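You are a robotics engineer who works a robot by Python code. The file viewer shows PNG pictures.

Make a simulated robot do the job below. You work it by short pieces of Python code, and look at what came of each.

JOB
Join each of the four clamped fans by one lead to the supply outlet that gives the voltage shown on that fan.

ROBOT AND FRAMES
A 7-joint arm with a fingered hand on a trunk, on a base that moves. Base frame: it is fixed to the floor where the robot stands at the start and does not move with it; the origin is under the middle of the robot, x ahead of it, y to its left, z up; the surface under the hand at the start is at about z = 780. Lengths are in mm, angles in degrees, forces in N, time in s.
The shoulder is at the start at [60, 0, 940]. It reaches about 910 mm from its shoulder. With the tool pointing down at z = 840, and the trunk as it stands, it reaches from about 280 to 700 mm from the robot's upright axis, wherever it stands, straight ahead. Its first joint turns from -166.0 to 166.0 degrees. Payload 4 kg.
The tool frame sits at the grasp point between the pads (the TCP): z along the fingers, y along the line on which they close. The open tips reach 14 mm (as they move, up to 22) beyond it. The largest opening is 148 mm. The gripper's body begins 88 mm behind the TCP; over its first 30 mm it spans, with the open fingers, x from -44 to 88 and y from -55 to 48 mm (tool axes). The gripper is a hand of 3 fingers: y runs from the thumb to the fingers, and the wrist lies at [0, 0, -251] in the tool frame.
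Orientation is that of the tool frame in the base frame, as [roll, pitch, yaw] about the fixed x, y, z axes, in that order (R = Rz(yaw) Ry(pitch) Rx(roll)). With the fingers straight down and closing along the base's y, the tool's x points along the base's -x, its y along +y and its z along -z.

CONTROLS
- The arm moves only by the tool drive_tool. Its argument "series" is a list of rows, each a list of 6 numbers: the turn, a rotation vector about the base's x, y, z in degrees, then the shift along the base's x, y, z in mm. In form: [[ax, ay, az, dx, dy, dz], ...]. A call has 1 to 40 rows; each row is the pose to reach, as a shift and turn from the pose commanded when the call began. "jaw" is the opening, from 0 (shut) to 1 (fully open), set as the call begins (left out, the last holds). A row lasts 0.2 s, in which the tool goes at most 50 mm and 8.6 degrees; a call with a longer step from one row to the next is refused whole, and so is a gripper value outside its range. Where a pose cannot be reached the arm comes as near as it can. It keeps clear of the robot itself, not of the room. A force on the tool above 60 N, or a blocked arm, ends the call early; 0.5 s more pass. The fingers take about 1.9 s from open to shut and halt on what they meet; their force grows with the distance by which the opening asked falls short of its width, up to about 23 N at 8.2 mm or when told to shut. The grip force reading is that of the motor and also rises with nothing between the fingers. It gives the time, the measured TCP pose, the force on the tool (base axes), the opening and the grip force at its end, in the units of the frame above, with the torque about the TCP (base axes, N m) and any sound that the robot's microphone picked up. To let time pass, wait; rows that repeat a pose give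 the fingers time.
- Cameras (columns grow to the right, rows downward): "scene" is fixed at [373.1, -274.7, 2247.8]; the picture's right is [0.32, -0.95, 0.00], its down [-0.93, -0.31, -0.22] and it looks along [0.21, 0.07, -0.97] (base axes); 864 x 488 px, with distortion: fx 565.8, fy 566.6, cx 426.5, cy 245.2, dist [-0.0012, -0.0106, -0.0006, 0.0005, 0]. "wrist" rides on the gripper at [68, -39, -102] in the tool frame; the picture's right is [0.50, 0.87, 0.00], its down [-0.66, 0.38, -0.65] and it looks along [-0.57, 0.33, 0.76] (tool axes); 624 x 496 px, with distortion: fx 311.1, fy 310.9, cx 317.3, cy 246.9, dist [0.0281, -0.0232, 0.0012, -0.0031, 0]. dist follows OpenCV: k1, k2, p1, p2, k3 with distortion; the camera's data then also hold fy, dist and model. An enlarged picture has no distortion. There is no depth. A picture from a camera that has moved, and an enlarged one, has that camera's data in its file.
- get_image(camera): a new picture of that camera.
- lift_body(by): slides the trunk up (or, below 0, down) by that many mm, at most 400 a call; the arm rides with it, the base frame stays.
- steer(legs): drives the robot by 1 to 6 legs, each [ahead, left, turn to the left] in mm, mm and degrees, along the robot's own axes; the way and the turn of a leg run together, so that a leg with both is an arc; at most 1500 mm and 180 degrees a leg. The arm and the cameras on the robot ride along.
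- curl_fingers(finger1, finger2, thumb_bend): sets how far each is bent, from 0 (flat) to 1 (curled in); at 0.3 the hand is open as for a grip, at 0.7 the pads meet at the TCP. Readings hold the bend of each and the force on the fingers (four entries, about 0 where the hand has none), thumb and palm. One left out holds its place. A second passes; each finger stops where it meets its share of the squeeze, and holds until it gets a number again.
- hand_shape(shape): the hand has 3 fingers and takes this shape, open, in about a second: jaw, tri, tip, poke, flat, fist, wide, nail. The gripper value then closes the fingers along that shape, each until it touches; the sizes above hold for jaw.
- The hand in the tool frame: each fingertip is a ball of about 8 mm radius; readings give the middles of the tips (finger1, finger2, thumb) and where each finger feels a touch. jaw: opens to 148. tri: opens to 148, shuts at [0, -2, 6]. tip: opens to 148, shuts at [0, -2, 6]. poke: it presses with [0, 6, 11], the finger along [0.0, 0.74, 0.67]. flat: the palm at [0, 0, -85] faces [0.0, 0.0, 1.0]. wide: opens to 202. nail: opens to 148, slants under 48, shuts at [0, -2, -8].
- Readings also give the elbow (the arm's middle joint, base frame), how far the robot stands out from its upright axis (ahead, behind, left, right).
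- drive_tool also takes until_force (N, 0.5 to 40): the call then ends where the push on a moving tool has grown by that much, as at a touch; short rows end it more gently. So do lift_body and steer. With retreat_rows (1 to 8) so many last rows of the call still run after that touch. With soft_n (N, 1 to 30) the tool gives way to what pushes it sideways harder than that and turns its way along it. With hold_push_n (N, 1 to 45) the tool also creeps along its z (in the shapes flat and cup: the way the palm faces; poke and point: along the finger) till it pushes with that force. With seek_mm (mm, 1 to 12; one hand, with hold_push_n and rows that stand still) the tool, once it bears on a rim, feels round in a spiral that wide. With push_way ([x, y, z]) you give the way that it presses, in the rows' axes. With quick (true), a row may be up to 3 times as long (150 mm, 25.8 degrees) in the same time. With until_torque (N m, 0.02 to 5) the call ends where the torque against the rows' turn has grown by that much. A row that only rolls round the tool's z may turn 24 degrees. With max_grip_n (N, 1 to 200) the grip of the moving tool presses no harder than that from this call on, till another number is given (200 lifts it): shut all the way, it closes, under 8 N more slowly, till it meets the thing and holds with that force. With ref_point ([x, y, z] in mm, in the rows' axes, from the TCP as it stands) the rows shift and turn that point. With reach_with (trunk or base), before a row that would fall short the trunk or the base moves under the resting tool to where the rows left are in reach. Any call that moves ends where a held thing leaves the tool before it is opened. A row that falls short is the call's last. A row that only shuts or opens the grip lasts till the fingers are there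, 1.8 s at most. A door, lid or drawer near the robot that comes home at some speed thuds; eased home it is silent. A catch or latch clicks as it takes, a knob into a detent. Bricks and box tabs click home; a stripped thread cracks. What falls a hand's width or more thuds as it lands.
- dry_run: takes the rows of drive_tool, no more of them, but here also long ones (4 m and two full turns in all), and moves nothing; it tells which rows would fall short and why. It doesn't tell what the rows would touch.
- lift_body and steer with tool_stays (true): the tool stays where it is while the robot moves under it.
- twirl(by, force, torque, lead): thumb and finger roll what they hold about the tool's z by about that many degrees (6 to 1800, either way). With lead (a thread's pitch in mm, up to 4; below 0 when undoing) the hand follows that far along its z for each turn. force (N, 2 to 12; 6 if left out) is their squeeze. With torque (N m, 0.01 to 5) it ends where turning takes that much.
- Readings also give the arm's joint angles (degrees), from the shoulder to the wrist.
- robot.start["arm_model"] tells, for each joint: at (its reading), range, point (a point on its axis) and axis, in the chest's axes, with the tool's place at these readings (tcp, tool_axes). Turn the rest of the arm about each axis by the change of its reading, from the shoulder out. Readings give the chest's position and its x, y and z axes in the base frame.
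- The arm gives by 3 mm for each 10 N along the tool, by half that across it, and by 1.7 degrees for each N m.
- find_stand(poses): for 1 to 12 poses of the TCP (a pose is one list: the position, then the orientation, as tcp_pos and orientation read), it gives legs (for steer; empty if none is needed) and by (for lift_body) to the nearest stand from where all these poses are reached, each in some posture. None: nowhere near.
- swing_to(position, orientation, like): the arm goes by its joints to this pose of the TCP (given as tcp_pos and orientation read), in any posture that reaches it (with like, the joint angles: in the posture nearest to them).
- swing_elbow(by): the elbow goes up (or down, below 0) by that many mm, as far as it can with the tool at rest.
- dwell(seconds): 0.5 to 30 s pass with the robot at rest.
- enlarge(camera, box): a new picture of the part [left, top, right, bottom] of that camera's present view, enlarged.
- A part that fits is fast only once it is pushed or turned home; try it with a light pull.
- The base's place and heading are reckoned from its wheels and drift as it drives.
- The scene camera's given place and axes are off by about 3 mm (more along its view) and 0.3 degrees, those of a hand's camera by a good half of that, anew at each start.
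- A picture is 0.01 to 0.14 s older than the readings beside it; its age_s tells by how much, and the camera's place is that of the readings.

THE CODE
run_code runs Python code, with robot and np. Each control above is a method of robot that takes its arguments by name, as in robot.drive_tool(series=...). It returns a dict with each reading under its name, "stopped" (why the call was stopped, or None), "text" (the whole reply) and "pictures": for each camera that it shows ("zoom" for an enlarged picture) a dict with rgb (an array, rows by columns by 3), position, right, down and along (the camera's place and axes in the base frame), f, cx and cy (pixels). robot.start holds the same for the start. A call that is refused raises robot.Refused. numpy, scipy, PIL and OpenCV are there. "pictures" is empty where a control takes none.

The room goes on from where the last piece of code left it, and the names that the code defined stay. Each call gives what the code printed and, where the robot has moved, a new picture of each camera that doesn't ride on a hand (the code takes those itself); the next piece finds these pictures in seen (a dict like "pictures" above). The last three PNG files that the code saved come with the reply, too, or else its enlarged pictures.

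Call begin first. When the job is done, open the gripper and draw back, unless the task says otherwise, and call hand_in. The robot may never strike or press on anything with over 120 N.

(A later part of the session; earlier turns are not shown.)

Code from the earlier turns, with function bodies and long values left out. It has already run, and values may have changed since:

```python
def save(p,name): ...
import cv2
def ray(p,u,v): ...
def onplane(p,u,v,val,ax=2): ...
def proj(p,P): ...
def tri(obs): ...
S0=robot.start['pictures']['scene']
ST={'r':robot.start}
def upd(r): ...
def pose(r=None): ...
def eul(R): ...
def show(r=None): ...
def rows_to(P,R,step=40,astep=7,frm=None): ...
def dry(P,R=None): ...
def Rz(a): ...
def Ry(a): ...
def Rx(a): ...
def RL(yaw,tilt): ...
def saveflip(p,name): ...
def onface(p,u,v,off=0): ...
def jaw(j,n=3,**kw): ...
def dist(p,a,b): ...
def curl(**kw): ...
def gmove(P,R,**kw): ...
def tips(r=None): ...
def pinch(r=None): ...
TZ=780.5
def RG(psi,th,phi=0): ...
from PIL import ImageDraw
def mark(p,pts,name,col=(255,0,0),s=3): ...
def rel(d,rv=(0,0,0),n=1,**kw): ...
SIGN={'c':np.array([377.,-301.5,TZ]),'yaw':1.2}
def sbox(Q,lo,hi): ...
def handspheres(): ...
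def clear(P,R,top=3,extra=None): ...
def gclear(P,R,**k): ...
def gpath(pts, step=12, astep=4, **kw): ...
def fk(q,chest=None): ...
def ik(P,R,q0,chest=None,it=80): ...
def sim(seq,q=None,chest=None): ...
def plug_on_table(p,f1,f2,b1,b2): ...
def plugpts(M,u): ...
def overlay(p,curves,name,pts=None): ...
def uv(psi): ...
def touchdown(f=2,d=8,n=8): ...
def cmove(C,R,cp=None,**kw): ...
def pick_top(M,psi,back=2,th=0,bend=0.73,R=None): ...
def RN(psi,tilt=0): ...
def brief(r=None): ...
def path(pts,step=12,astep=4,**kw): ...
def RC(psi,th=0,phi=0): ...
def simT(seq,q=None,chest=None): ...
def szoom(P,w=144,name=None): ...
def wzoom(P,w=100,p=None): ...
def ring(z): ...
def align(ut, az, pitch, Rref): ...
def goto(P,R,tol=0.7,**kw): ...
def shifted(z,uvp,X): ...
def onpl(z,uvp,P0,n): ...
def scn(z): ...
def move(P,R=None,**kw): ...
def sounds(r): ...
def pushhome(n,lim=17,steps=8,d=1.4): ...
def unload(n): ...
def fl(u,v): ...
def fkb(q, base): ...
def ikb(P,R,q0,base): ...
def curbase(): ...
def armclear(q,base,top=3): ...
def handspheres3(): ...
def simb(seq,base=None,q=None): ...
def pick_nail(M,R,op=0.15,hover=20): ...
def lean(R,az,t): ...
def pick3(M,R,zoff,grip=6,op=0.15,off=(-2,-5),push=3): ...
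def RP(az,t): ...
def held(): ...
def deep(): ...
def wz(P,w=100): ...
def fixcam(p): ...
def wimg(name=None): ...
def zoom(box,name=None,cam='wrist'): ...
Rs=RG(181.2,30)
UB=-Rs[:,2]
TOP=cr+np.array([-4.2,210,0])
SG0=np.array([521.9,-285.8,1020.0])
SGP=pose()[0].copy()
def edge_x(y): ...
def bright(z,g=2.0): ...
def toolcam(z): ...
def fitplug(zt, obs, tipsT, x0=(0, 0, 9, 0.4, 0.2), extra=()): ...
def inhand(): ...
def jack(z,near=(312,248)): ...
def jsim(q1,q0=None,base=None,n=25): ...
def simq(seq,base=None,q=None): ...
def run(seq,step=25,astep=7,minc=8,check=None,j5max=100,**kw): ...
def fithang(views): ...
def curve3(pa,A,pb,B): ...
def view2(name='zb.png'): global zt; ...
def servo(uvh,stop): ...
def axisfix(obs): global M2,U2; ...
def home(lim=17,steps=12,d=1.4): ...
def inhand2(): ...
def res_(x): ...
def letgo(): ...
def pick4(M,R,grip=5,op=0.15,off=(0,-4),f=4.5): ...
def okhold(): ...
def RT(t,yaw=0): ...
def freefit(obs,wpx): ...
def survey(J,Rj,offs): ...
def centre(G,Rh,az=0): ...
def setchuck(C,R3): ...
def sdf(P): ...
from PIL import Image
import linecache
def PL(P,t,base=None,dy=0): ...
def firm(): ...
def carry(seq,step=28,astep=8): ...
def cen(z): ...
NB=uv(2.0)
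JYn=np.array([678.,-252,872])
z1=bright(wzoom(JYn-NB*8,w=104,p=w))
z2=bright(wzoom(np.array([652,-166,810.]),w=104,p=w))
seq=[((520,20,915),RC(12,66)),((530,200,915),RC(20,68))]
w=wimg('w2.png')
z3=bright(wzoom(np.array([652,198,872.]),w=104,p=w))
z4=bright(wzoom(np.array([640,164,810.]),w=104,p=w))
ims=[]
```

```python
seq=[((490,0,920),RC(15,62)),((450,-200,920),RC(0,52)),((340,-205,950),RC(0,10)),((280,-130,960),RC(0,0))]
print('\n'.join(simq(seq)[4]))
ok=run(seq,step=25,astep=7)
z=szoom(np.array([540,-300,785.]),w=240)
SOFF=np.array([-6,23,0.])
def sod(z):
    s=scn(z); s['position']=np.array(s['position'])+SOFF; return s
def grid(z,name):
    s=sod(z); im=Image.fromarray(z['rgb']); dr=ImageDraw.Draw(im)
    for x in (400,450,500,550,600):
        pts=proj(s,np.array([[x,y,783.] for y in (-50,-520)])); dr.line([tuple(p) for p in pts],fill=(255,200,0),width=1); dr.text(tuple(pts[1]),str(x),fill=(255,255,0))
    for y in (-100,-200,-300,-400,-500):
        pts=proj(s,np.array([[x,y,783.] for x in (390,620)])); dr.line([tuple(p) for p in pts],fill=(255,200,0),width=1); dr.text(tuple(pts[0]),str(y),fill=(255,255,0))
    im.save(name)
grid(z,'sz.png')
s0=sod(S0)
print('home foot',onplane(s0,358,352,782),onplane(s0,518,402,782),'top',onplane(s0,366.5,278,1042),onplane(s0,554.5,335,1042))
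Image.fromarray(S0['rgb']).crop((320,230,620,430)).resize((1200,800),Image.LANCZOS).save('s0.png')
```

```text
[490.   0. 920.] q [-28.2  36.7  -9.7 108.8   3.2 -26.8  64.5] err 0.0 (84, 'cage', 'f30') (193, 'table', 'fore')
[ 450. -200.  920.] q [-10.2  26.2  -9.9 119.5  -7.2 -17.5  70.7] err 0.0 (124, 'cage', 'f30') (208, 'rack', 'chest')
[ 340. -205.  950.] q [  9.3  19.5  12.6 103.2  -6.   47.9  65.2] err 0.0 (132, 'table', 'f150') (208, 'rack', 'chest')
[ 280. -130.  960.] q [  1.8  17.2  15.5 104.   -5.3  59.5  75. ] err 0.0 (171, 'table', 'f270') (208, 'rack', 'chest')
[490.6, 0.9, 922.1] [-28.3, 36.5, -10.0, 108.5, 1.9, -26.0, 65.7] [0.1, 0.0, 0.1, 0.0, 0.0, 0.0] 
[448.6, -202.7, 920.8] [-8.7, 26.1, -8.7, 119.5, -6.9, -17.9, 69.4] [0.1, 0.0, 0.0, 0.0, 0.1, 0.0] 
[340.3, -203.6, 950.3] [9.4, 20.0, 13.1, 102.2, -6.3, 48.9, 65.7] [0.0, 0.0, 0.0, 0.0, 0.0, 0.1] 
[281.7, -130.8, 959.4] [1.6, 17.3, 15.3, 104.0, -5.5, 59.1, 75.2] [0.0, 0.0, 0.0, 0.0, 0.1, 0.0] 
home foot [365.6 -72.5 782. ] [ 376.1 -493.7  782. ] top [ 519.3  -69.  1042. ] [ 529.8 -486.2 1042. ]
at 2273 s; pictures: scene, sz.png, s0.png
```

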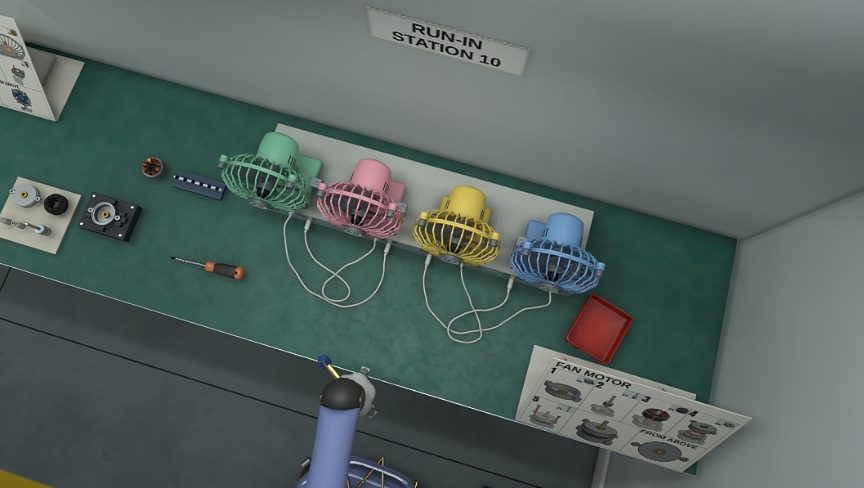

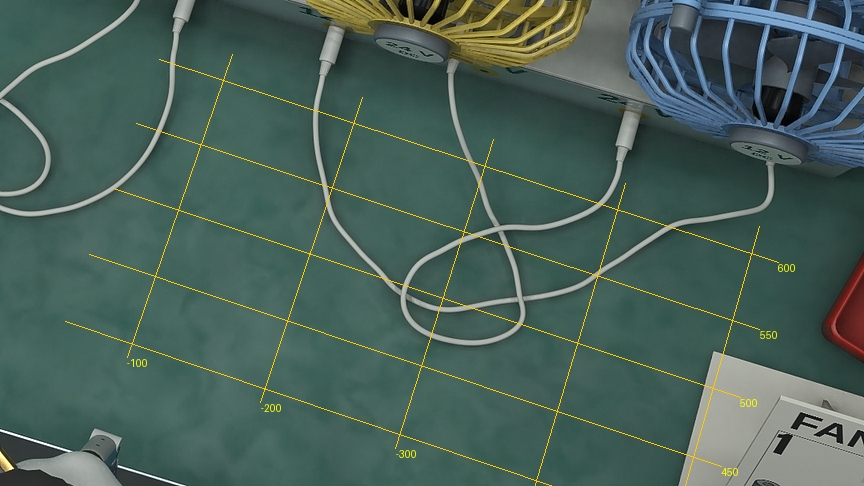

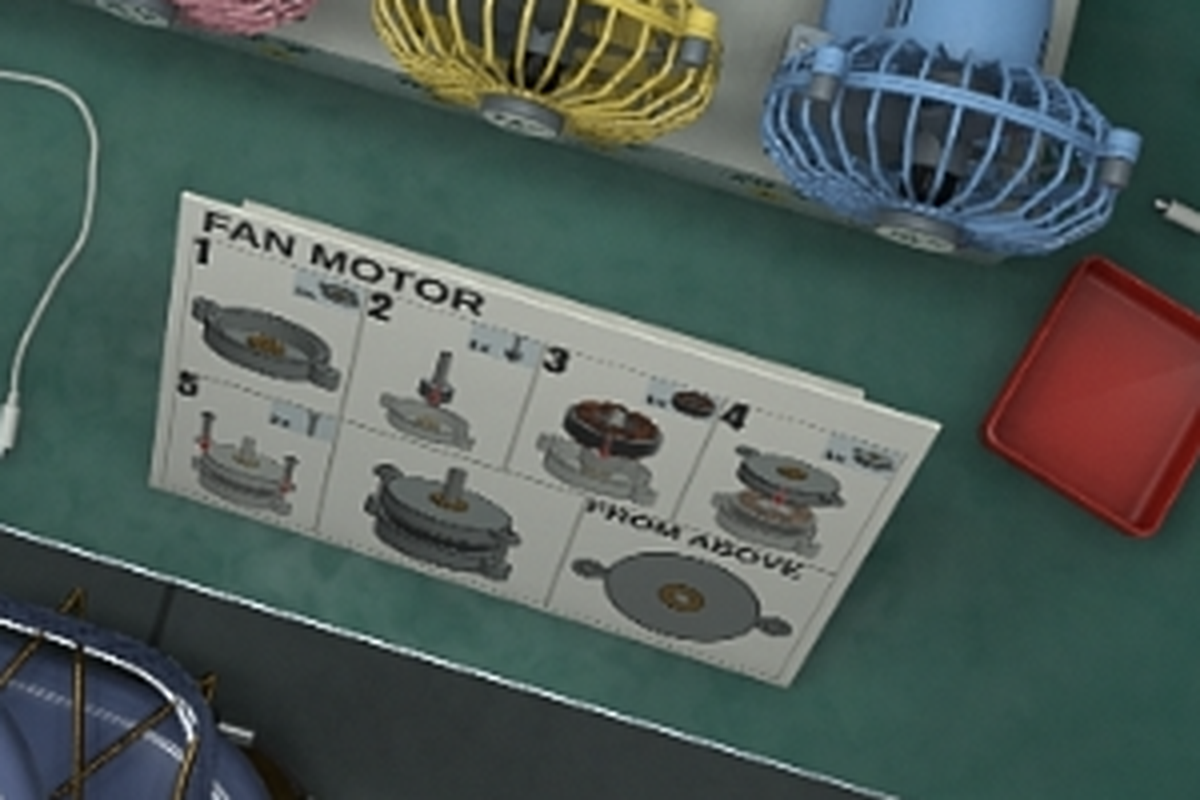

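```python
jaw(0.45,2); print(ST['r']['fingertips'])
Rw=RC(2,42)
ft=np.array(ST['r']['fingertips'])@Rw.T; print(ft); low=ft[1:].mean(0)
def sweep(x0,x1,y0,y1=None):
    y1=y0 if y1 is None else y1
    T=np.array([x0,y0,TZ+8])-low
    if not run([(T+[0,0,30],Rw)],step=20,astep=6): return False
    goto(T+[0,0,8],Rw,step=8,until_force=3)
    touchdown(f=2,d=12,n=8); brief()
    n=int(np.ceil(abs(x1-x0)/7)); rows=[[0,0,0,(x1-x0)*i/n,(y1-y0)*i/n,0] for i in range(1,n+1)]
    r=upd(robot.drive_tool(series=rows,hold_push_n=1.5,push_way=[0,0,-1])); brief()
    rel([-14,0,3],n=2); rel([-20,0,45],n=3); brief(); return True
print(clear(np.array([557,-325,TZ+8])-low,Rw))
ok=run([((360,-230,930),RC(2,20))],step=25,astep=7)
if ok: sweep(452,557,-322)
wimg('w.png')
run([((400,-230,900),RC(2,35))],step=25,astep=7)
z=szoom(np.array([540,-300,785.]),w=240); grid(z,'sz.png')
```

```text
[[35.8, 21.0, 5.7], [-35.4, 20.9, 5.8], [0.2, -41.1, 5.7]]
[[ 34.6   0.9  23.5]
 [ -9.9 -36.2 -17.8]
 [-12.6  35.3 -17.9]]
[(16, 'table', 'f150'), (72, 'supply', 'f30'), (84, 'fanbase', 'f30')]
[361.1, -229.5, 929.3] [12.8, 19.0, 12.1, 110.1, -4.6, 31.4, 58.8] [0.1, 0.0, 0.0, 0.0, 0.1, 0.0] 
!! SHORT by 4.4 [31.7, 41.2, 22.0, 107.0, -5.8, -5.6, 43.3] []
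[459.1, -320.1, 836.3] [31.7, 41.2, 22.0, 107.0, -5.8, -5.6, 43.3] [0.1, 0.1, 0.0, 0.0, 0.0, 0.0] 
[463.1, -320.7, 807.5] F [-0.7, 0.2, 1.7] w 65.7 tips [[35.8, 21.0, 5.7], [-34.8, 20.5, 5.6], [0.2, -41.1, 5.7]] ff [0.0, 0.1, 0.0, 0.1, 2.2, 0.0] touch [None, None, [-5.4, -44.0, 15.8]] STOP:stopped in row 7: the force on the tool changed by as much as was asked; the commanded pose now lies on the row's line, as far along as the tool got
[567.6, -321.2, 807.8] F [-0.1, 0.0, 1.9] w 66.8 tips [[35.8, 21.0, 5.7], [-36.7, 21.0, 4.9], [0.2, -41.1, 5.7]] ff [0.0, 0.1, 0.1, 0.0, 1.9, 0.1] touch [None, None, [-4.4, -43.9, 14.2]] 
[535.3, -321.7, 855.4] F [-0.8, -0.4, -0.7] w 67.0 tips [[35.8, 21.0, 5.7], [-35.6, 21.3, 6.1], [0.4, -42.0, 6.4]] ff [0.0, 0.1, 0.0, 0.0, 0.0, 0.0] touch None 
[398.3, -228.4, 898.2] [8.7, 22.6, 6.9, 117.5, 3.0, 5.3, 51.2] [0.1, 0.0, 0.0, 0.1, 0.0, 0.0]
at 2290 s; pictures: scene, w.png, sz.png
```

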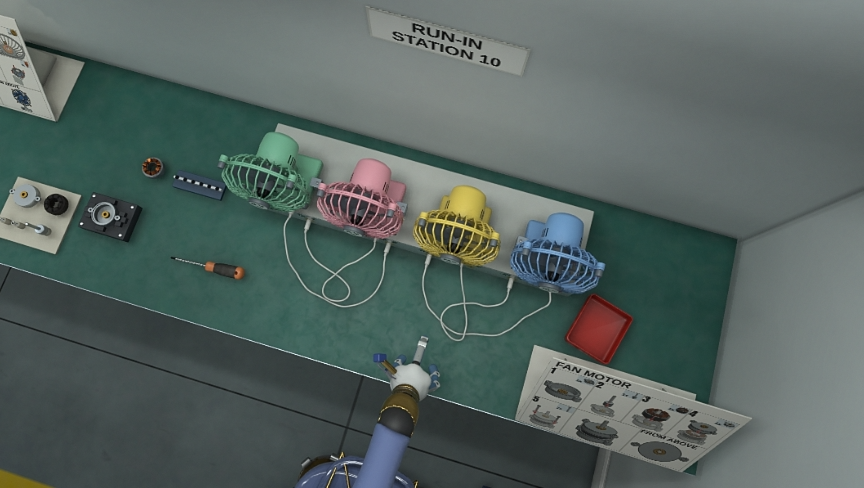

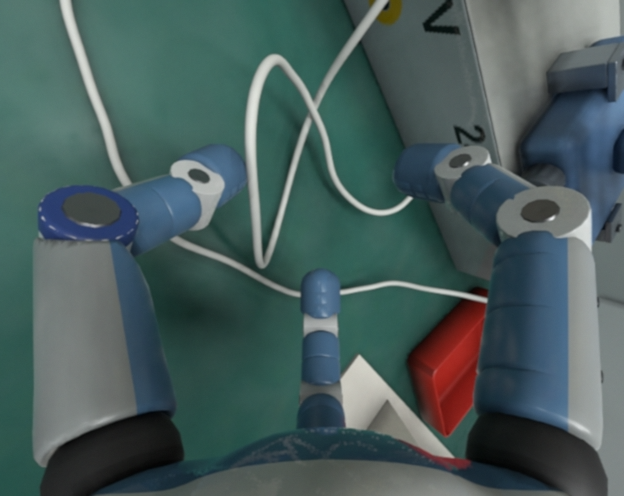

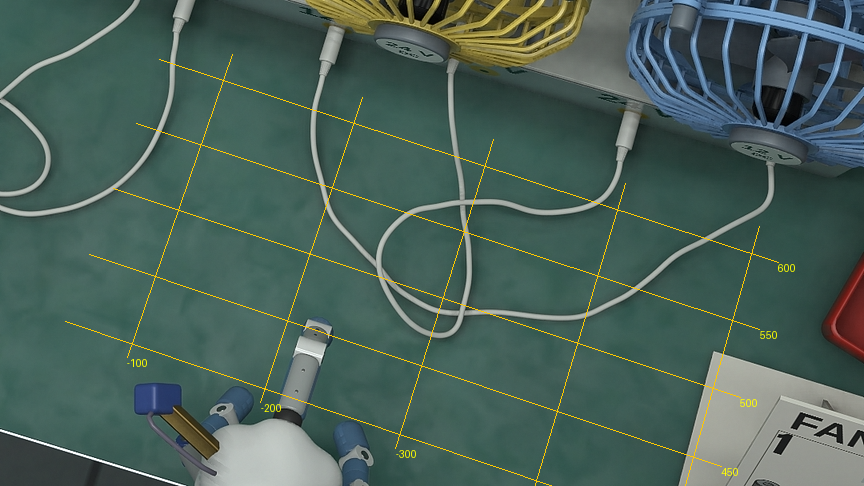

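```python
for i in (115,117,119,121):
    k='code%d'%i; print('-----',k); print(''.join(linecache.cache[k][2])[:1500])
print(ST['r']['joint angles'],curbase(),ST['r']['stands out'])
s=sod(robot.get_image(camera='scene')['pictures']['scene'])
TLp,TRp=onplane(s,556,355,1042),onplane(s,752,418,1042); print(TLp,TRp,(TLp+TRp)/2)
b=(126,-281,0,1154.)
SP=SGP+[-4,9,0]
q0=ikb(np.array([480,-281,1090.]),RG(181.2,0),[0,0,0,90,0,90,0],b)[0]; print(q0)
seq=[((480,-281,1090),RG(181.2,0)),((470,-450,1120),RG(181.2,10)),(SP+UB*95,Rs),(SP+UB*40,Rs)]
print('\n'.join(simq(seq,base=b,q=q0)[4]))
```

```text
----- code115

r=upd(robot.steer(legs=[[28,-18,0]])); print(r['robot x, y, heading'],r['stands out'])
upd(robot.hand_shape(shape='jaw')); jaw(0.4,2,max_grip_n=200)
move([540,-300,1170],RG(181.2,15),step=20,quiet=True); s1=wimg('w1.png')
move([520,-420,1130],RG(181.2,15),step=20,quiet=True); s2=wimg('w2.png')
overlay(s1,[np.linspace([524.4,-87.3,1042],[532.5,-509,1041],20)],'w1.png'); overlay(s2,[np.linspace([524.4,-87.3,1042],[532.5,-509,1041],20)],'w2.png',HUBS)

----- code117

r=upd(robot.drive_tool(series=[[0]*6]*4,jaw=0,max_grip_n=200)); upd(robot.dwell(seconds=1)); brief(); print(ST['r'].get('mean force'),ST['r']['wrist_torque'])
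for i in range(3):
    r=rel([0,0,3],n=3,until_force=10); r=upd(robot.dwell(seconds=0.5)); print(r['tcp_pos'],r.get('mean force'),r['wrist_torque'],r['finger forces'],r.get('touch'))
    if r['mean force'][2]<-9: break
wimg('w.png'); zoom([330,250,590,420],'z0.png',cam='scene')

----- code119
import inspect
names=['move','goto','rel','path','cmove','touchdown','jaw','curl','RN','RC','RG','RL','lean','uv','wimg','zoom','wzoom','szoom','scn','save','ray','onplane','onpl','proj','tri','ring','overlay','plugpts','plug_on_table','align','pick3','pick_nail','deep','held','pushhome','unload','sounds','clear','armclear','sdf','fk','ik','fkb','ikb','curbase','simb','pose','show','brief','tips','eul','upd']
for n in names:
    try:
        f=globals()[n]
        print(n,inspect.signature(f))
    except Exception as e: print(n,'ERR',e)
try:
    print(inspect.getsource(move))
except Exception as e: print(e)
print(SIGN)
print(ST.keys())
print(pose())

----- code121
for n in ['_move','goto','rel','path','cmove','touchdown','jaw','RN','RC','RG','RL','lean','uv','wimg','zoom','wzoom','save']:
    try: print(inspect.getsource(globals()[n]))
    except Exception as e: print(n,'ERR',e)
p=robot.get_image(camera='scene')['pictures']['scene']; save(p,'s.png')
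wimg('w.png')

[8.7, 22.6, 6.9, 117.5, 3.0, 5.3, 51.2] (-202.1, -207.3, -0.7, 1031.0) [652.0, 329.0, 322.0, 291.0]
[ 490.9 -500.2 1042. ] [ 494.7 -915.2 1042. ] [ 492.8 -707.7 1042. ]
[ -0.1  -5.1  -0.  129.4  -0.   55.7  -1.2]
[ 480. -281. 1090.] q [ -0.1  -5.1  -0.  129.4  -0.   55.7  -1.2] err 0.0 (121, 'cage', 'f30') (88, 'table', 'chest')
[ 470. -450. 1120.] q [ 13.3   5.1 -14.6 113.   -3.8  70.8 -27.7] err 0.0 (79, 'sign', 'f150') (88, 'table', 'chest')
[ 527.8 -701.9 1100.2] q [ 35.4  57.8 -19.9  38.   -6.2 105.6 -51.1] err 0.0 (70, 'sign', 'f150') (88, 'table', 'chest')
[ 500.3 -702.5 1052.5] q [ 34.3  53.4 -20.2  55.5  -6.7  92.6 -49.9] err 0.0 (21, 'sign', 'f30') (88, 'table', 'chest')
at 2290 s; pictures: none, as the robot has not moved
```

```python
b=(127,-266,0,1154.)
q0=ikb(np.array([495,-266,1200.]),RG(181.2,0),[0,0,0,90,0,90,0],b)[0]; print(q0)
seqS=[((480,-450,1160),RG(181.2,10)),((495,-620,1120),RG(181.2,22)),(SP+UB*72,Rs),(SP+UB*40,Rs),(SP,Rs)]
print('\n'.join(simq(seqS,base=b,q=q0)[4]))
ok=run([((330,-207,980),RC(2,5)),((175,-207,1075),RG(181.2,0))],step=25,astep=8)
if ok:
    r=upd(robot.lift_body(by=130)); print(curbase(),r['tcp_pos'],r['trunk travel left (down, up)'])
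    r=upd(robot.hand_shape(shape='jaw')); jaw(0.4,1,max_grip_n=200)
    r=upd(robot.steer(legs=[[240,-10,0.7],[88,-45,0]])); print(curbase(),r['stopped'],r['tcp_pos'],r['joint angles'])
wimg('w.png')
```

```text
[ -0.   -8.7  -0.  112.5  -0.   76.2  -1.2]
[ 480. -450. 1160.] q [ 13.4   5.5 -16.2 105.2  -3.7  78.1 -29.8] err 0.0 (118, 'sign', 'f150') (88, 'table', 'chest')
[ 495. -620. 1120.] q [ 27.9  34.6 -21.2  74.4  -4.4  87.7 -47.7] err 0.0 (77, 'sign', 'f150') (88, 'table', 'chest')
[ 516.3 -702.1 1080.3] q [ 36.3  58.4 -21.4  40.7  -5.3 101.9 -52.4] err 0.0 (51, 'sign', 'f30') (88, 'table', 'chest')
[ 500.3 -702.5 1052.5] q [ 35.6  56.  -21.6  50.8  -5.6  94.3 -51.8] err 0.0 (21, 'sign', 'f30') (88, 'table', 'chest')
[ 480.3 -702.9 1017.9] q [ 35.5  54.7 -21.8  59.8  -5.8  86.5 -51.4] err 0.0 (1, 'sign', 'f30') (88, 'table', 'chest')
[330.0, -207.7, 982.4] [1.4, 18.7, 2.1, 97.0, -0.1, 59.2, 58.0] [0.0, 0.0, 0.1, 0.0, 0.0, 0.1] 
[178.2, -208.4, 1074.9] [5.1, -6.9, 5.3, 111.2, 0.5, 75.6, -2.1] [0.0, 0.0, 0.0, 0.0, 0.1, 0.0] 
(-202.6, -206.9, -0.7, 1153.1) [175.8, -207.1, 1197.7] [-590.0, 0.0]
(120.5, -262.0, -0.1, 1155.9) None [498.8, -257.7, 1199.2] [7.1, -6.9, 7.1, 111.2, 0.8, 75.8, -2.2]
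at 2302 s; pictures: scene, w.png
```

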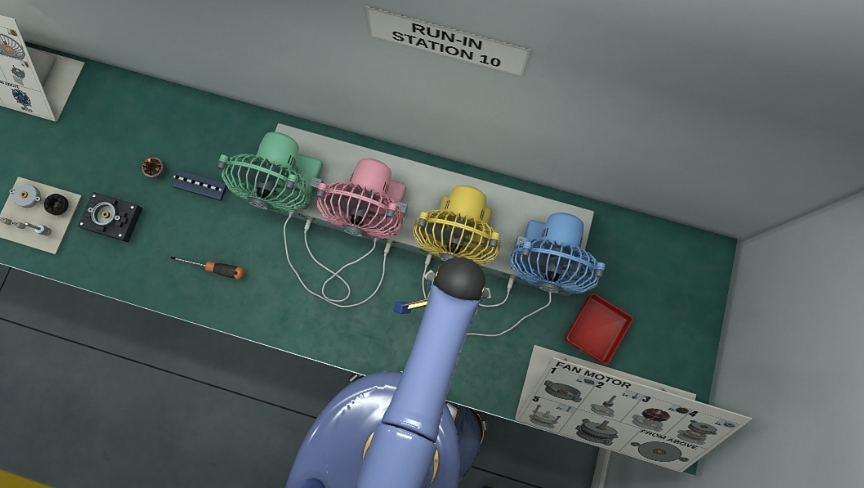

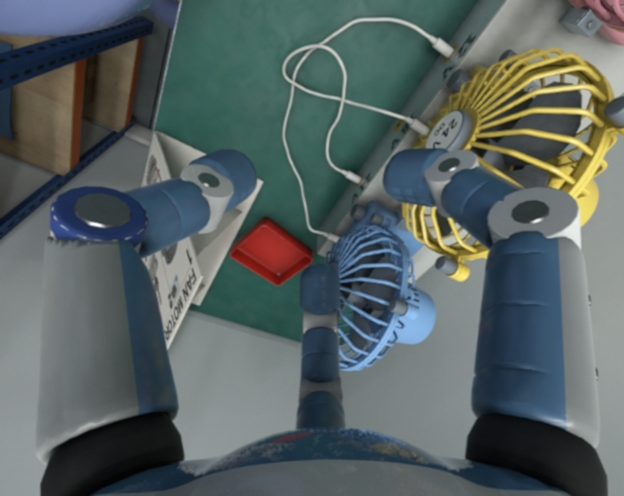

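```python
s1=wimg()
ok=run([((505,-400,1150),RG(181.2,10))],step=22); upd(robot.dwell(seconds=0.5)); s2=wimg()
overlay(s2,[np.linspace(TLp,TRp,20)],'w1.png')
ok=run([((505,-620,1120),RG(181.2,22))],step=22); upd(robot.dwell(seconds=0.5)); s3=wimg()
overlay(s3,[np.linspace(TLp,TRp,20)],'w2.png'); print(onplane(s1,202,278,1042))
```

```text
[505.1, -402.4, 1150.8] [17.1, 7.6, -4.0, 104.2, -3.2, 77.7, -21.7] [0.0, 0.1, 0.0, 0.1, 0.0, 0.0] 
[504.7, -620.6, 1117.7] [33.4, 36.7, -11.7, 69.9, -8.2, 90.1, -43.7] [0.0, 0.0, 0.0, 0.0, 0.0, 0.0] 
[ 482.6 -499.  1042. ]
at 2307 s; pictures: scene, w1.png, w2.png
```

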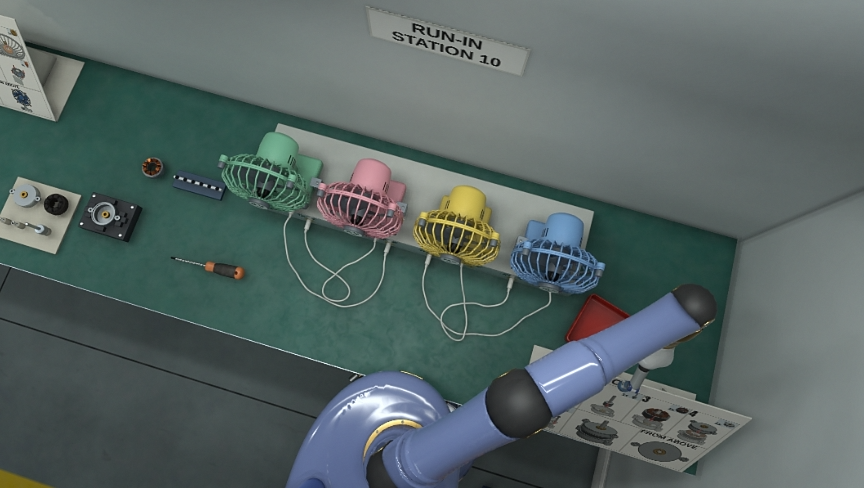

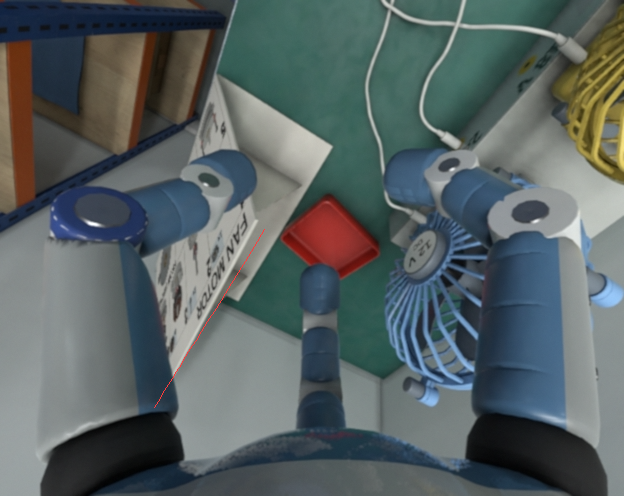

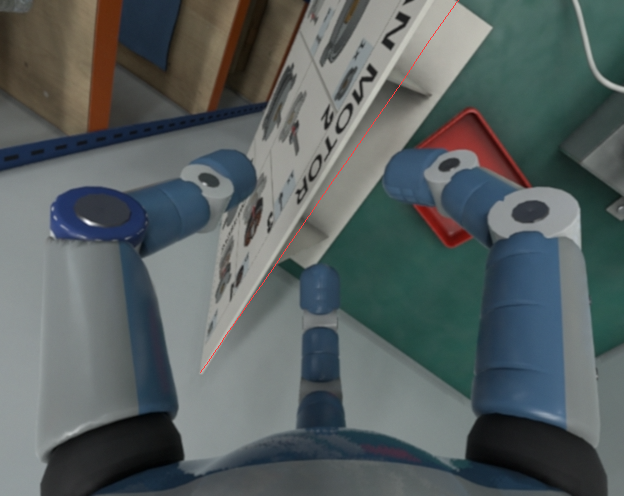

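```python
cr,e=tri([(s1,202,278),(s2,256,221)]); print(cr,e)
E=[onplane(s3,u,v,1040.5) for u,v in ((437,0),(301,216),(203,371))]; print(E, onplane(s2,256,221,1040.5), onplane(s2,331,147,784.5),onplane(s3,492,27,784.5),onplane(s2,218,75,784))
print(TOP, SG0-TOP, SGP)
```

```text
[ 481.3 -492.1 1048. ] [0.7, 0.7]
[array([ 483.2, -530.4, 1040.5]), array([ 487.5, -667. , 1040.5]), array([ 495.7, -911.3, 1040.5])] [ 480.6 -498.  1040.5] [ 519.8 -493.2  784.5] [ 520.  -490.8  784.5] [ 332.4 -499.7  784. ]
[ 525.2 -285.4 1042.8] [ -3.3  -0.4 -22.8] [ 484.3 -711.9 1017.9]
at 2307 s; pictures: none, as the robot has not moved
```

```python
Rs=RG(181.9,30); UB=-Rs[:,2]; SP=np.array([483.5,-704,1019.])
ok=run([(SP+UB*65,Rs)],step=14,astep=5)
r=move(SP+UB*38,Rs,step=8,until_force=3,quiet=True); wimg('w0.png')
r=move(SP,Rs,step=5,until_force=3,quiet=True); wimg('w.png'); brief(); print(ST['r']['joint angles'])
```

```text
[516.3, -700.3, 1075.2] [38.9, 59.7, -13.0, 37.7, -11.5, 103.2, -50.3] [0.0, 0.0, 0.0, 0.0, 0.1, 0.1] 
[481.5, -704.7, 1019.9] F [0.6, 0.5, -0.3] w 59.6 tips [[30.6, 18.7, 6.1], [-31.7, 18.8, 6.1], [0.1, -38.6, 5.7]] ff [0.0, 0.0, 0.0, 0.1, 0.0, 0.1] touch None 
[39.4, 55.3, -13.4, 56.5, -12.0, 88.4, -48.6]
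at 2312 s; pictures: scene, w0.png, w.png
```

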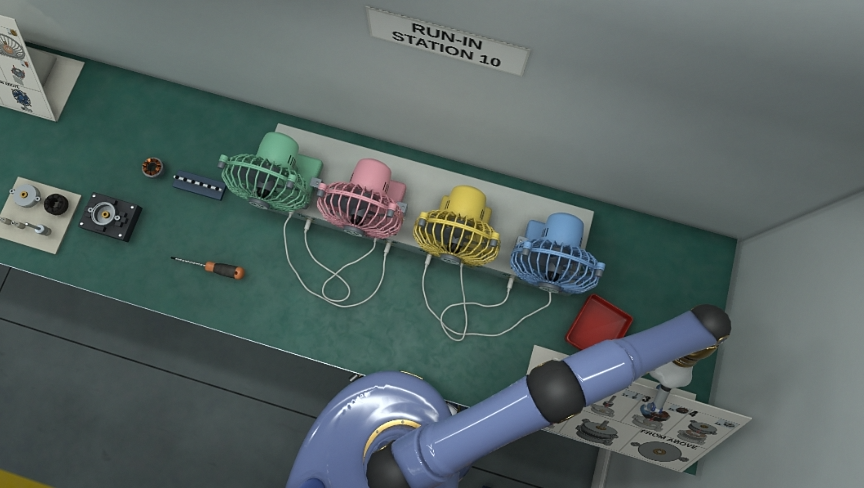

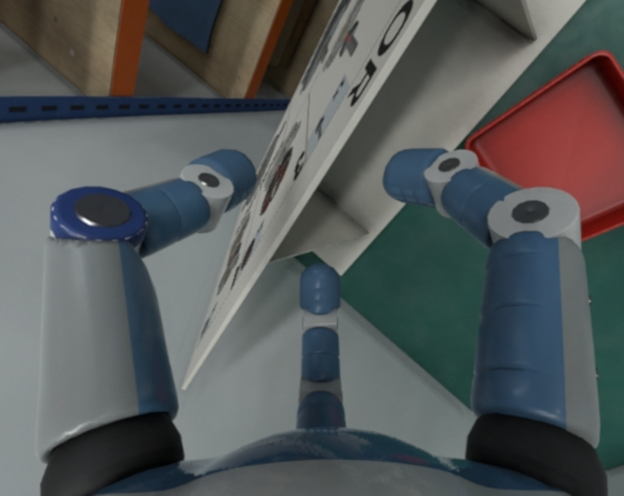

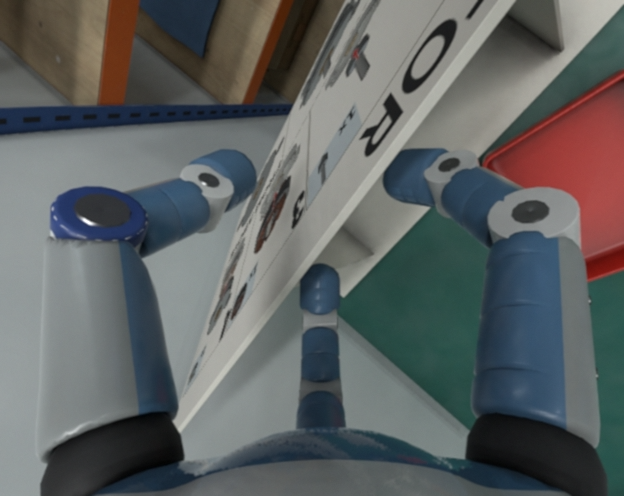

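```python
w=wimg(); p_,R_=pose()
for u,v in ((513,0),(385,160),(300,275),(180,428)):
    X=onplane(w,u,v,1040.5); print(X,R_.T@(X-p_))
yb=np.mean([(R_.T@(onplane(w,u,v,1040.5)-p_))[1] for u,v in ((513,0),(300,275))])-2.0; print(yb)
sh=float(np.clip(yb+3.0,-8,8)); rel(R_[:,1]*sh,n=2)
r=upd(robot.drive_tool(series=[[0]*6]*4,jaw=0,max_grip_n=200)); upd(robot.dwell(seconds=1)); brief(); print(ST['r'].get('mean force'),ST['r']['wrist_torque'])
SP1=pose()[0].copy()
for i in range(3):
    r=rel([-2,0,4],n=3,until_force=10); r=upd(robot.dwell(seconds=0.5)); print(r['tcp_pos'],r.get('mean force'),r['wrist_torque'],r['finger forces'],r.get('touch'))
    if r['mean force'][2]<-9: break
wimg('w.png')
```

```text
[ 485.2 -618.  1040.5] [ 86.6  -4.6 -21. ]
[ 485.6 -658.5 1040.5] [ 46.1  -5.4 -20.6]
[ 488.2 -709.8 1040.5] [ -5.3  -4.7 -21.1]
[ 493.2 -879.8 1040.5] [-175.4   -5.3  -21.1]
-6.620128508087214
[479.1, -704.1, 1020.2] F [0.1, -0.6, -0.6] w 1.8 tips [[6.3, 2.6, 5.1], [-3.8, 3.3, 6.3], [-0.7, -10.7, 4.6]] ff [0.0, 0.0, 0.1, 0.1, 19.6, 0.0] touch [None, None, [0.1, -5.1, 6.0]] 
[-0.45, 0.08, 0.09] [0.0, -0.01, 0.01]
[477.2, -704.9, 1023.8] [-0.53, -0.07, -2.86] [-0.01, -0.04, 0.0] [0.0, 0.0, 0.1, 0.1, 19.6, 0.1] [None, None, [-0.5, -4.6, 4.8]]
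[474.7, -705.0, 1028.6] [-0.49, -0.29, -2.73] [-0.02, -0.11, -0.02] [0.0, 0.1, 0.0, 0.0, 19.6, 0.0] [None, None, [-0.1, -4.6, 4.6]]
[473.1, -706.3, 1032.5] [-0.04, 0.18, -2.57] [-0.01, -0.08, 0.0] [0.1, 0.0, 0.0, 0.0, 19.7, 0.0] [None, None, [-0.1, -4.6, 5.1]]
at 2321 s; pictures: scene, w.png
```

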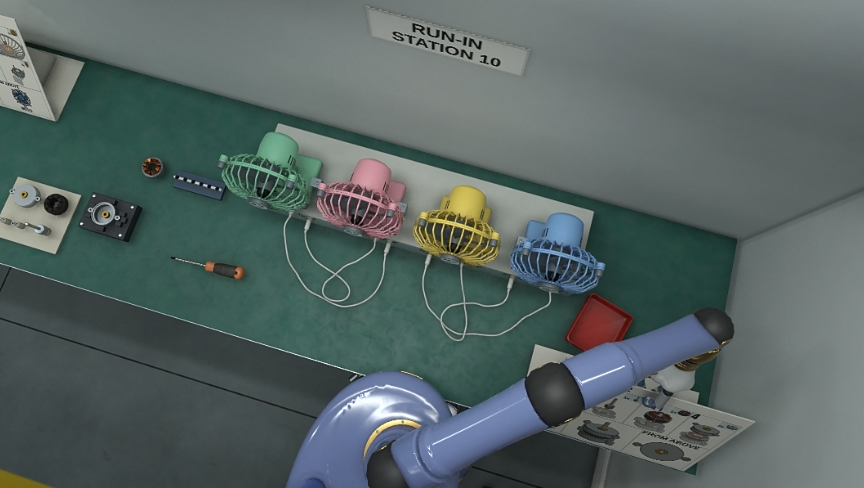

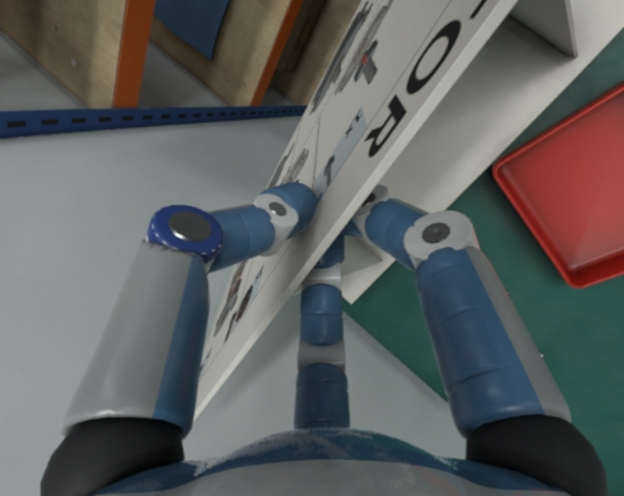

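```python
r=upd(robot.dwell(seconds=2)); print(r['text'])
z=zoom([625,380,697,421],'zs.png',cam='scene'); z2=zoom([240,140,410,310],'z.png')
```

```text
time_s: 2323.5
tcp_pos: [473.1, -706.3, 1032.5]
orientation: [-149.7, 0.3, 91.9]
wrist_force: [-0.3, 0.1, -3.2]
mean force: [-0.19, 0.0, -2.75]
wrist_torque: [-0.01, -0.08, 0.01]
grip_width: 1.8
grip_force: 22.9
shape: jaw
bend: [0.71, 0.71, 0.68]
finger forces: [0.0, 0.0, 0.1, 0.0, 19.7, 0.0]
fingertips: [[6.3, 2.6, 5.1], [-3.8, 3.3, 6.3], [-0.7, -10.7, 4.6]]
touch: [-, -, [0.0, -5.3, 5.2]]
joint angles: [39.6, 53.4, -13.7, 58.1, -12.5, 88.6, -49.4]
elbow: [398.7, -456.3, 1323.7]
trunk travel left (down, up): [-590.0, 0.0]
robot x, y, heading: [120.1, -263.4, -0.1]
stands out: [544.0, 327.0, 321.0, 492.0]
chest position: [120.7, -261.3, 1154.8]
chest axes: [[1.0, -0.0029, -0.0002], [0.0029, 1.0, 0.0002], [0.0002, -0.0002, 1.0]]
at 2323 s; pictures: scene, zs.png, z.png
```

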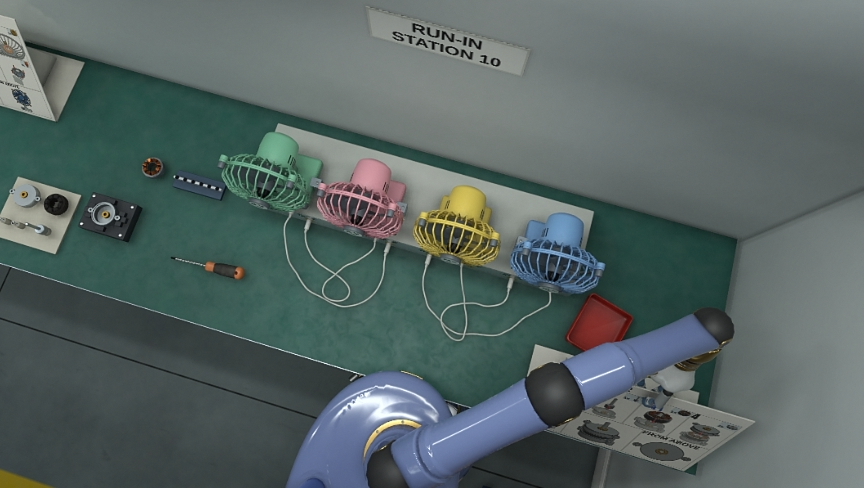

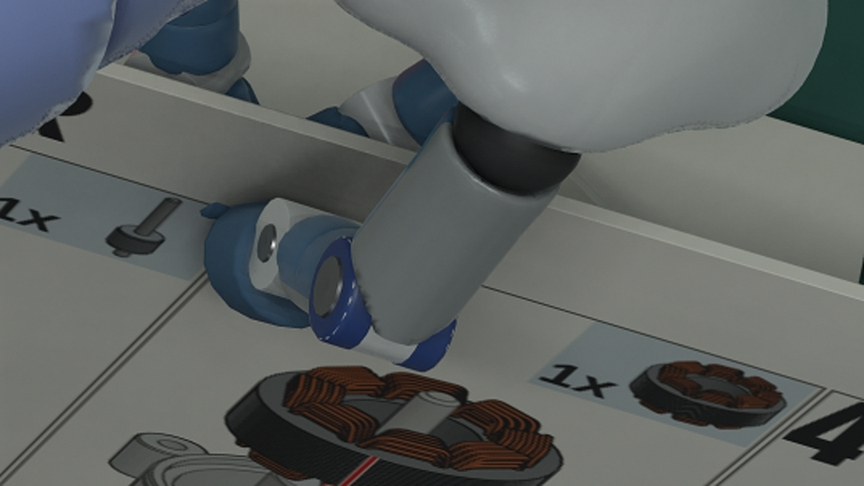

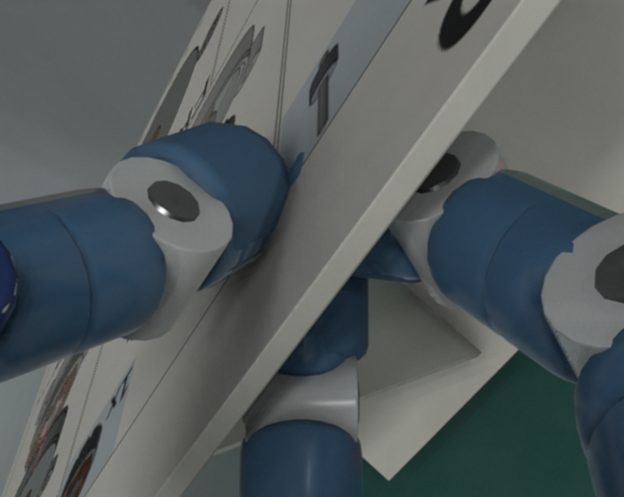

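```python
SIGN_old=dict(SIGN); SIGN={}
def sgok():
    r=upd(robot.dwell(seconds=0.5)); print(r['tcp_pos'],r['mean force'],r['wrist_torque'],r['finger forces'],r['joint angles']); return r['mean force'][2]<-1.8
move((462,-704,1055),Rs,step=6,quiet=True,until_force=6)
if sgok():
    r=upd(robot.steer(legs=[[-80,8,0]])); print(curbase(),r['stopped'])
    if sgok():
        Rs2=RG(182.8,30)
        seq=[((385,-560,1058),Rs),((388,-420,1058),Rs2),((392,-284,1058),Rs2)]
        print('\n'.join(simq(seq+[((405,-284,1020),Rs2),((500,-284,1020),Rs2)])[4]))
wimg('w.png')
```

```text
[462.8, -702.0, 1054.9] [0.2, 0.1, -2.36] [0.02, -0.13, 0.0] [0.0, 0.0, 0.0, 0.0, 20.0, 0.0] [39.9, 50.1, -14.0, 60.2, -12.8, 89.4, -50.6]
(40.7, -254.0, -0.2, 1155.7) None
[380.4, -693.9, 1055.6] [-0.35, 0.17, -2.6] [0.0, -0.16, -0.04] [0.0, 0.0, 0.1, 0.0, 20.2, 0.0] [39.9, 50.1, -14.0, 60.2, -12.8, 89.4, -50.6]
[ 385. -560. 1058.] q [ 27.2  33.9 -12.7  88.9 -12.4  81.1 -36.9] err 0.0 (163, 'cage', 'body') (124, 'table', 'chest')
[ 388. -420. 1058.] q [ 14.3  23.7  -8.3 105.4  -9.4  78.6 -21.5] err 0.0 (149, 'cage', 'wrist') (124, 'table', 'chest')
[ 392. -284. 1058.] q [  1.8  20.   -1.5 111.1  -2.7  78.8  -5.1] err 0.0 (145, 'cage', 'body') (124, 'table', 'chest')
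[ 405. -284. 1020.] q [  1.8  25.6  -1.4 110.2  -2.6  74.   -4.8] err 0.0 (118, 'cage', 'wrist') (124, 'table', 'chest')
[ 500. -284. 1020.] q [ 1.6 39.  -1.1 86.4 -2.1 84.5 -4.9] err 0.0 (32, 'cage', 'body') (68, 'cage', 'fore')
at 2327 s; pictures: scene, w.png
```

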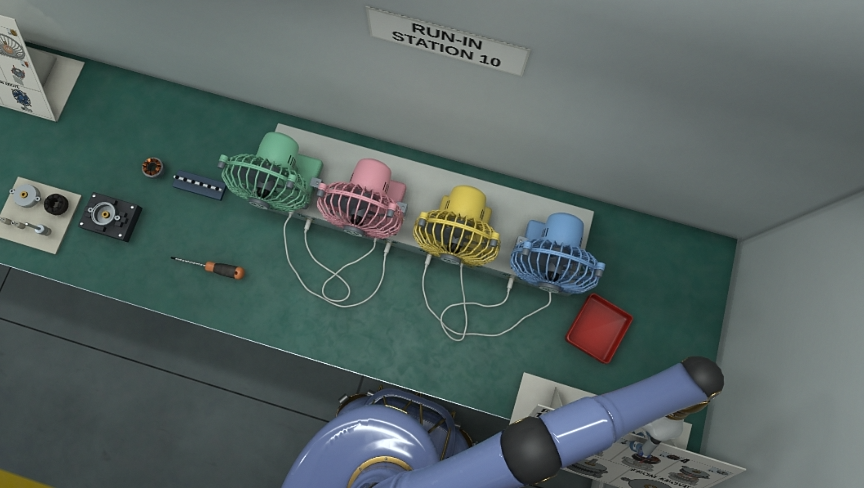

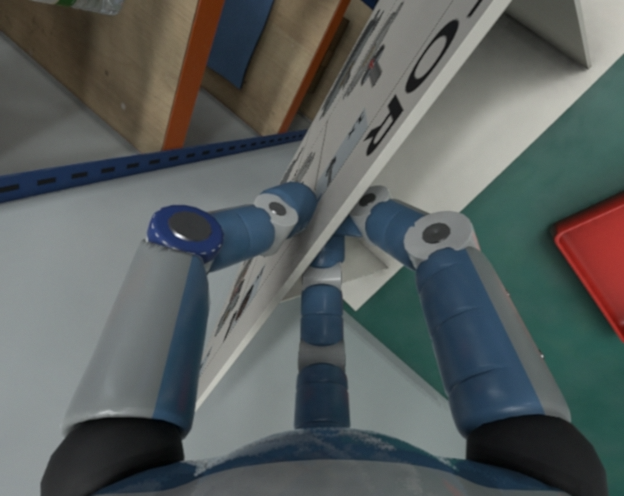

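```python
for P,R in [((393,-560,1058),Rs),((396,-420,1058),Rs2),((398,-284,1058),Rs2)]:
    r=move(P,R,step=14,quiet=True,until_force=6)
    if r['stopped'] or not sgok(): print('halt'); break
wimg('w.png'); z=szoom(np.array([480,-300,785.]),w=300); grid(z,'sz.png')
```

```text
[392.0, -561.0, 1057.6] [0.11, 0.19, -2.91] [0.03, -0.11, -0.01] [0.0, 0.0, 0.0, 0.0, 19.9, 0.1] [27.1, 34.9, -12.4, 86.9, -12.1, 82.2, -36.8]
[395.4, -419.4, 1057.5] [-0.19, 0.03, -2.85] [0.01, -0.11, 0.03] [0.0, 0.0, 0.1, 0.0, 19.8, 0.0] [14.2, 24.8, -8.0, 103.5, -9.0, 79.5, -21.6]
[398.3, -284.5, 1057.9] [-0.06, 0.53, -2.62] [-0.01, -0.12, -0.03] [0.1, 0.0, 0.0, 0.0, 19.9, 0.0] [1.9, 20.8, -1.6, 109.4, -2.6, 79.6, -5.5]
at 2347 s; pictures: scene, w.png, sz.png
```

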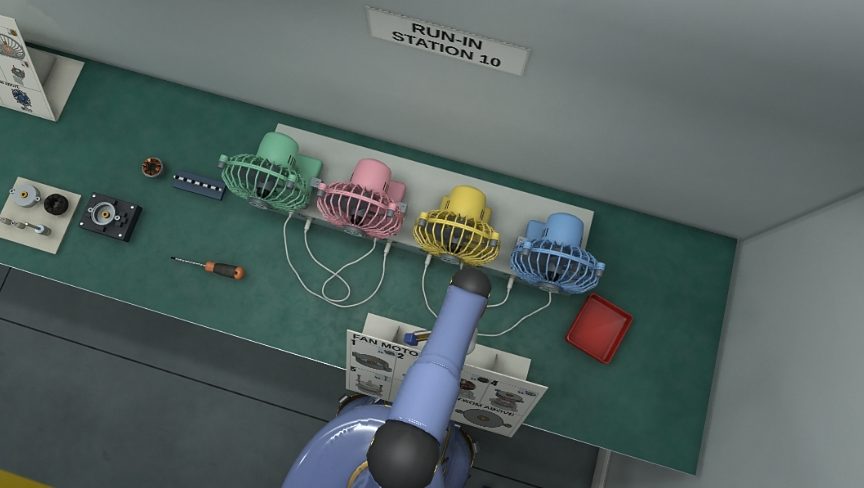

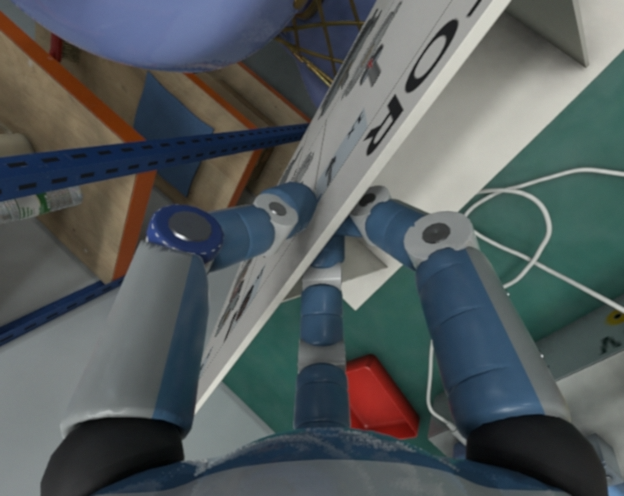

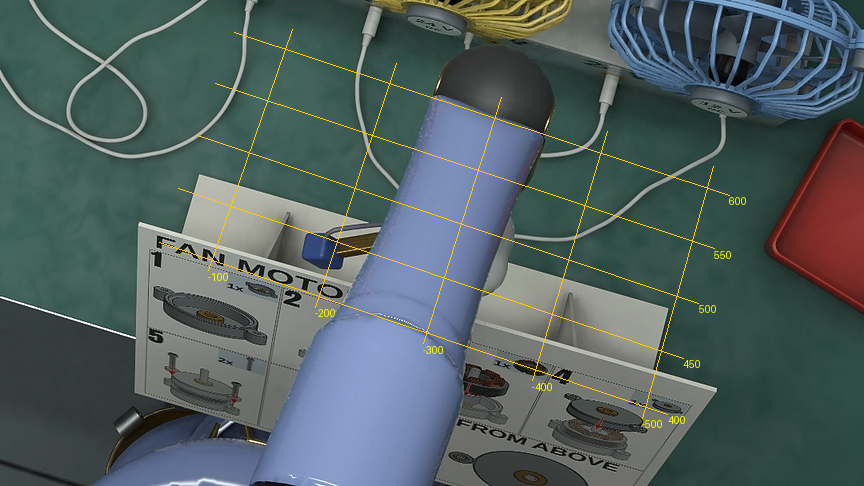

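```python
Rs3=RG(182.8,35.5)
move((412,-286,1040),Rs3,step=5,astep=1.2,quiet=True,until_force=5); sgok()
move((414,-286,1027),Rs3,step=4,quiet=True,until_force=3); sgok()
for i in range(7):
    r=upd(robot.drive_tool(series=[[0,0,0,0,0,-0.8],[0,0,0,0,0,-1.6]]+[[0,0,0,0,0,-1.6]]*3))
    print(r['tcp_pos'],r.get('mean force'),r['wrist_torque'])
    if r['mean force'][2]>-1.5: break
wimg('w.png'); z=szoom(np.array([480,-300,785.]),w=300); grid(z,'sz.png')
```

```text
[413.3, -286.4, 1039.8] [0.19, -0.07, -2.5] [-0.01, -0.16, -0.01] [0.0, 0.0, 0.1, 0.0, 20.2, 0.0] [1.4, 28.6, -1.6, 103.3, -3.2, 83.3, -4.7]
[413.5, -284.4, 1028.0] [-0.04, -0.48, -2.57] [0.02, -0.15, -0.01] [0.0, 0.1, 0.0, 0.1, 20.1, 0.0] [1.5, 29.8, -1.5, 103.7, -2.9, 81.6, -4.9]
[413.6, -284.1, 1025.5] [0.33, -0.12, -2.78] [0.05, -0.16, 0.03]
[413.8, -285.7, 1024.5] [-0.02, 0.06, -2.55] [-0.01, -0.16, -0.01]
[414.2, -285.0, 1023.8] [0.56, -0.01, -2.87] [-0.05, -0.17, -0.01]
[415.0, -284.6, 1021.4] [-0.13, 0.01, -3.11] [0.01, -0.14, 0.0]
[415.8, -286.0, 1019.1] [1.91, -0.15, 1.88] [-0.02, -0.11, -0.03]
at 2357 s; pictures: scene, w.png, sz.png
```

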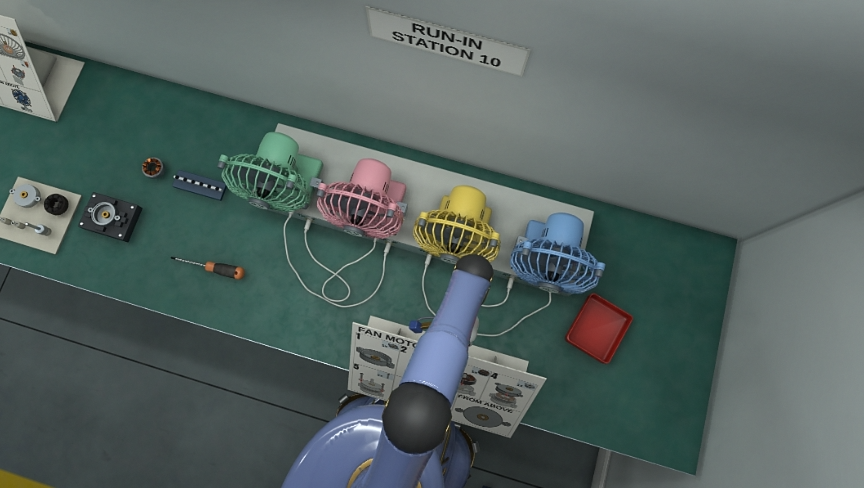

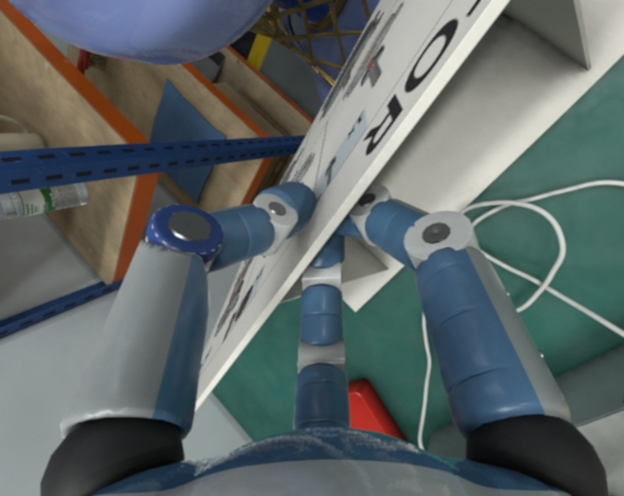

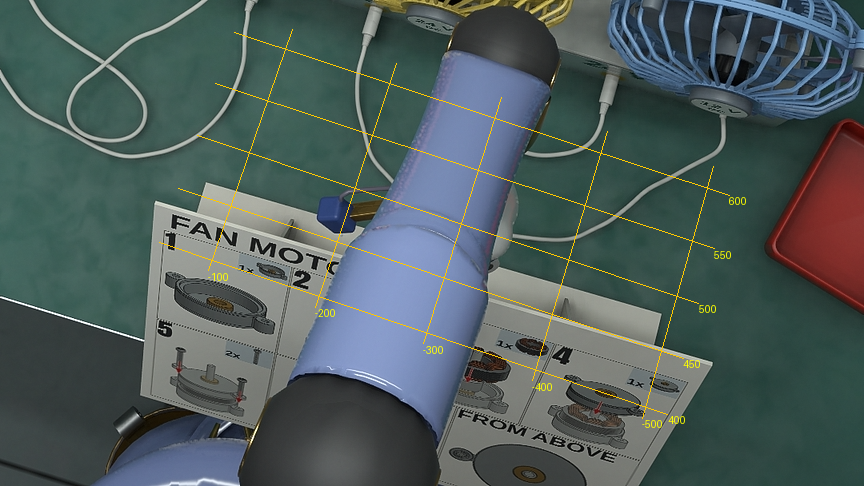

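```python
Rs3=RG(182.2,35.0)
print(clear(np.array([495,-286,1020.]),Rs3),clear(np.array([495,-286,1020.]),RG(182.2,31)))
move((416,-286,1020.8),Rs3,step=2,astep=0.5,quiet=True); sgok()
for x in (435,455):
    r=move((x,-286,1020.8),Rs3,step=3,quiet=True,until_force=5); sgok()
    if r['stopped']: break
wimg('w.png'); z=szoom(np.array([500,-300,785.]),w=300); grid(z,'sz.png')
```

```text
[(28, 'cage', 'body'), (185, 'fanbase', 'f30'), (214, 'supply', 'f150')] [(36, 'cage', 'body'), (188, 'fanbase', 'f30'), (217, 'supply', 'f150')]
[414.2, -283.9, 1019.9] [0.17, -0.12, -2.8] [-0.04, -0.15, 0.02] [0.0, 0.0, 0.1, 0.0, 20.5, 0.0] [1.8, 30.4, -1.7, 104.0, -2.4, 80.3, -4.5]
[434.9, -286.1, 1022.7] [-0.1, -0.06, -3.11] [-0.04, -0.11, 0.0] [0.0, 0.1, 0.0, 0.0, 20.4, 0.0] [1.9, 32.9, -1.6, 99.1, -2.6, 82.6, -5.0]
[454.0, -287.0, 1020.5] [0.24, -0.11, -2.92] [0.0, -0.12, -0.02] [0.0, 0.0, 0.0, 0.0, 20.3, 0.1] [2.0, 36.1, -1.5, 93.8, -2.4, 85.1, -5.2]
at 2363 s; pictures: scene, w.png, sz.png
```

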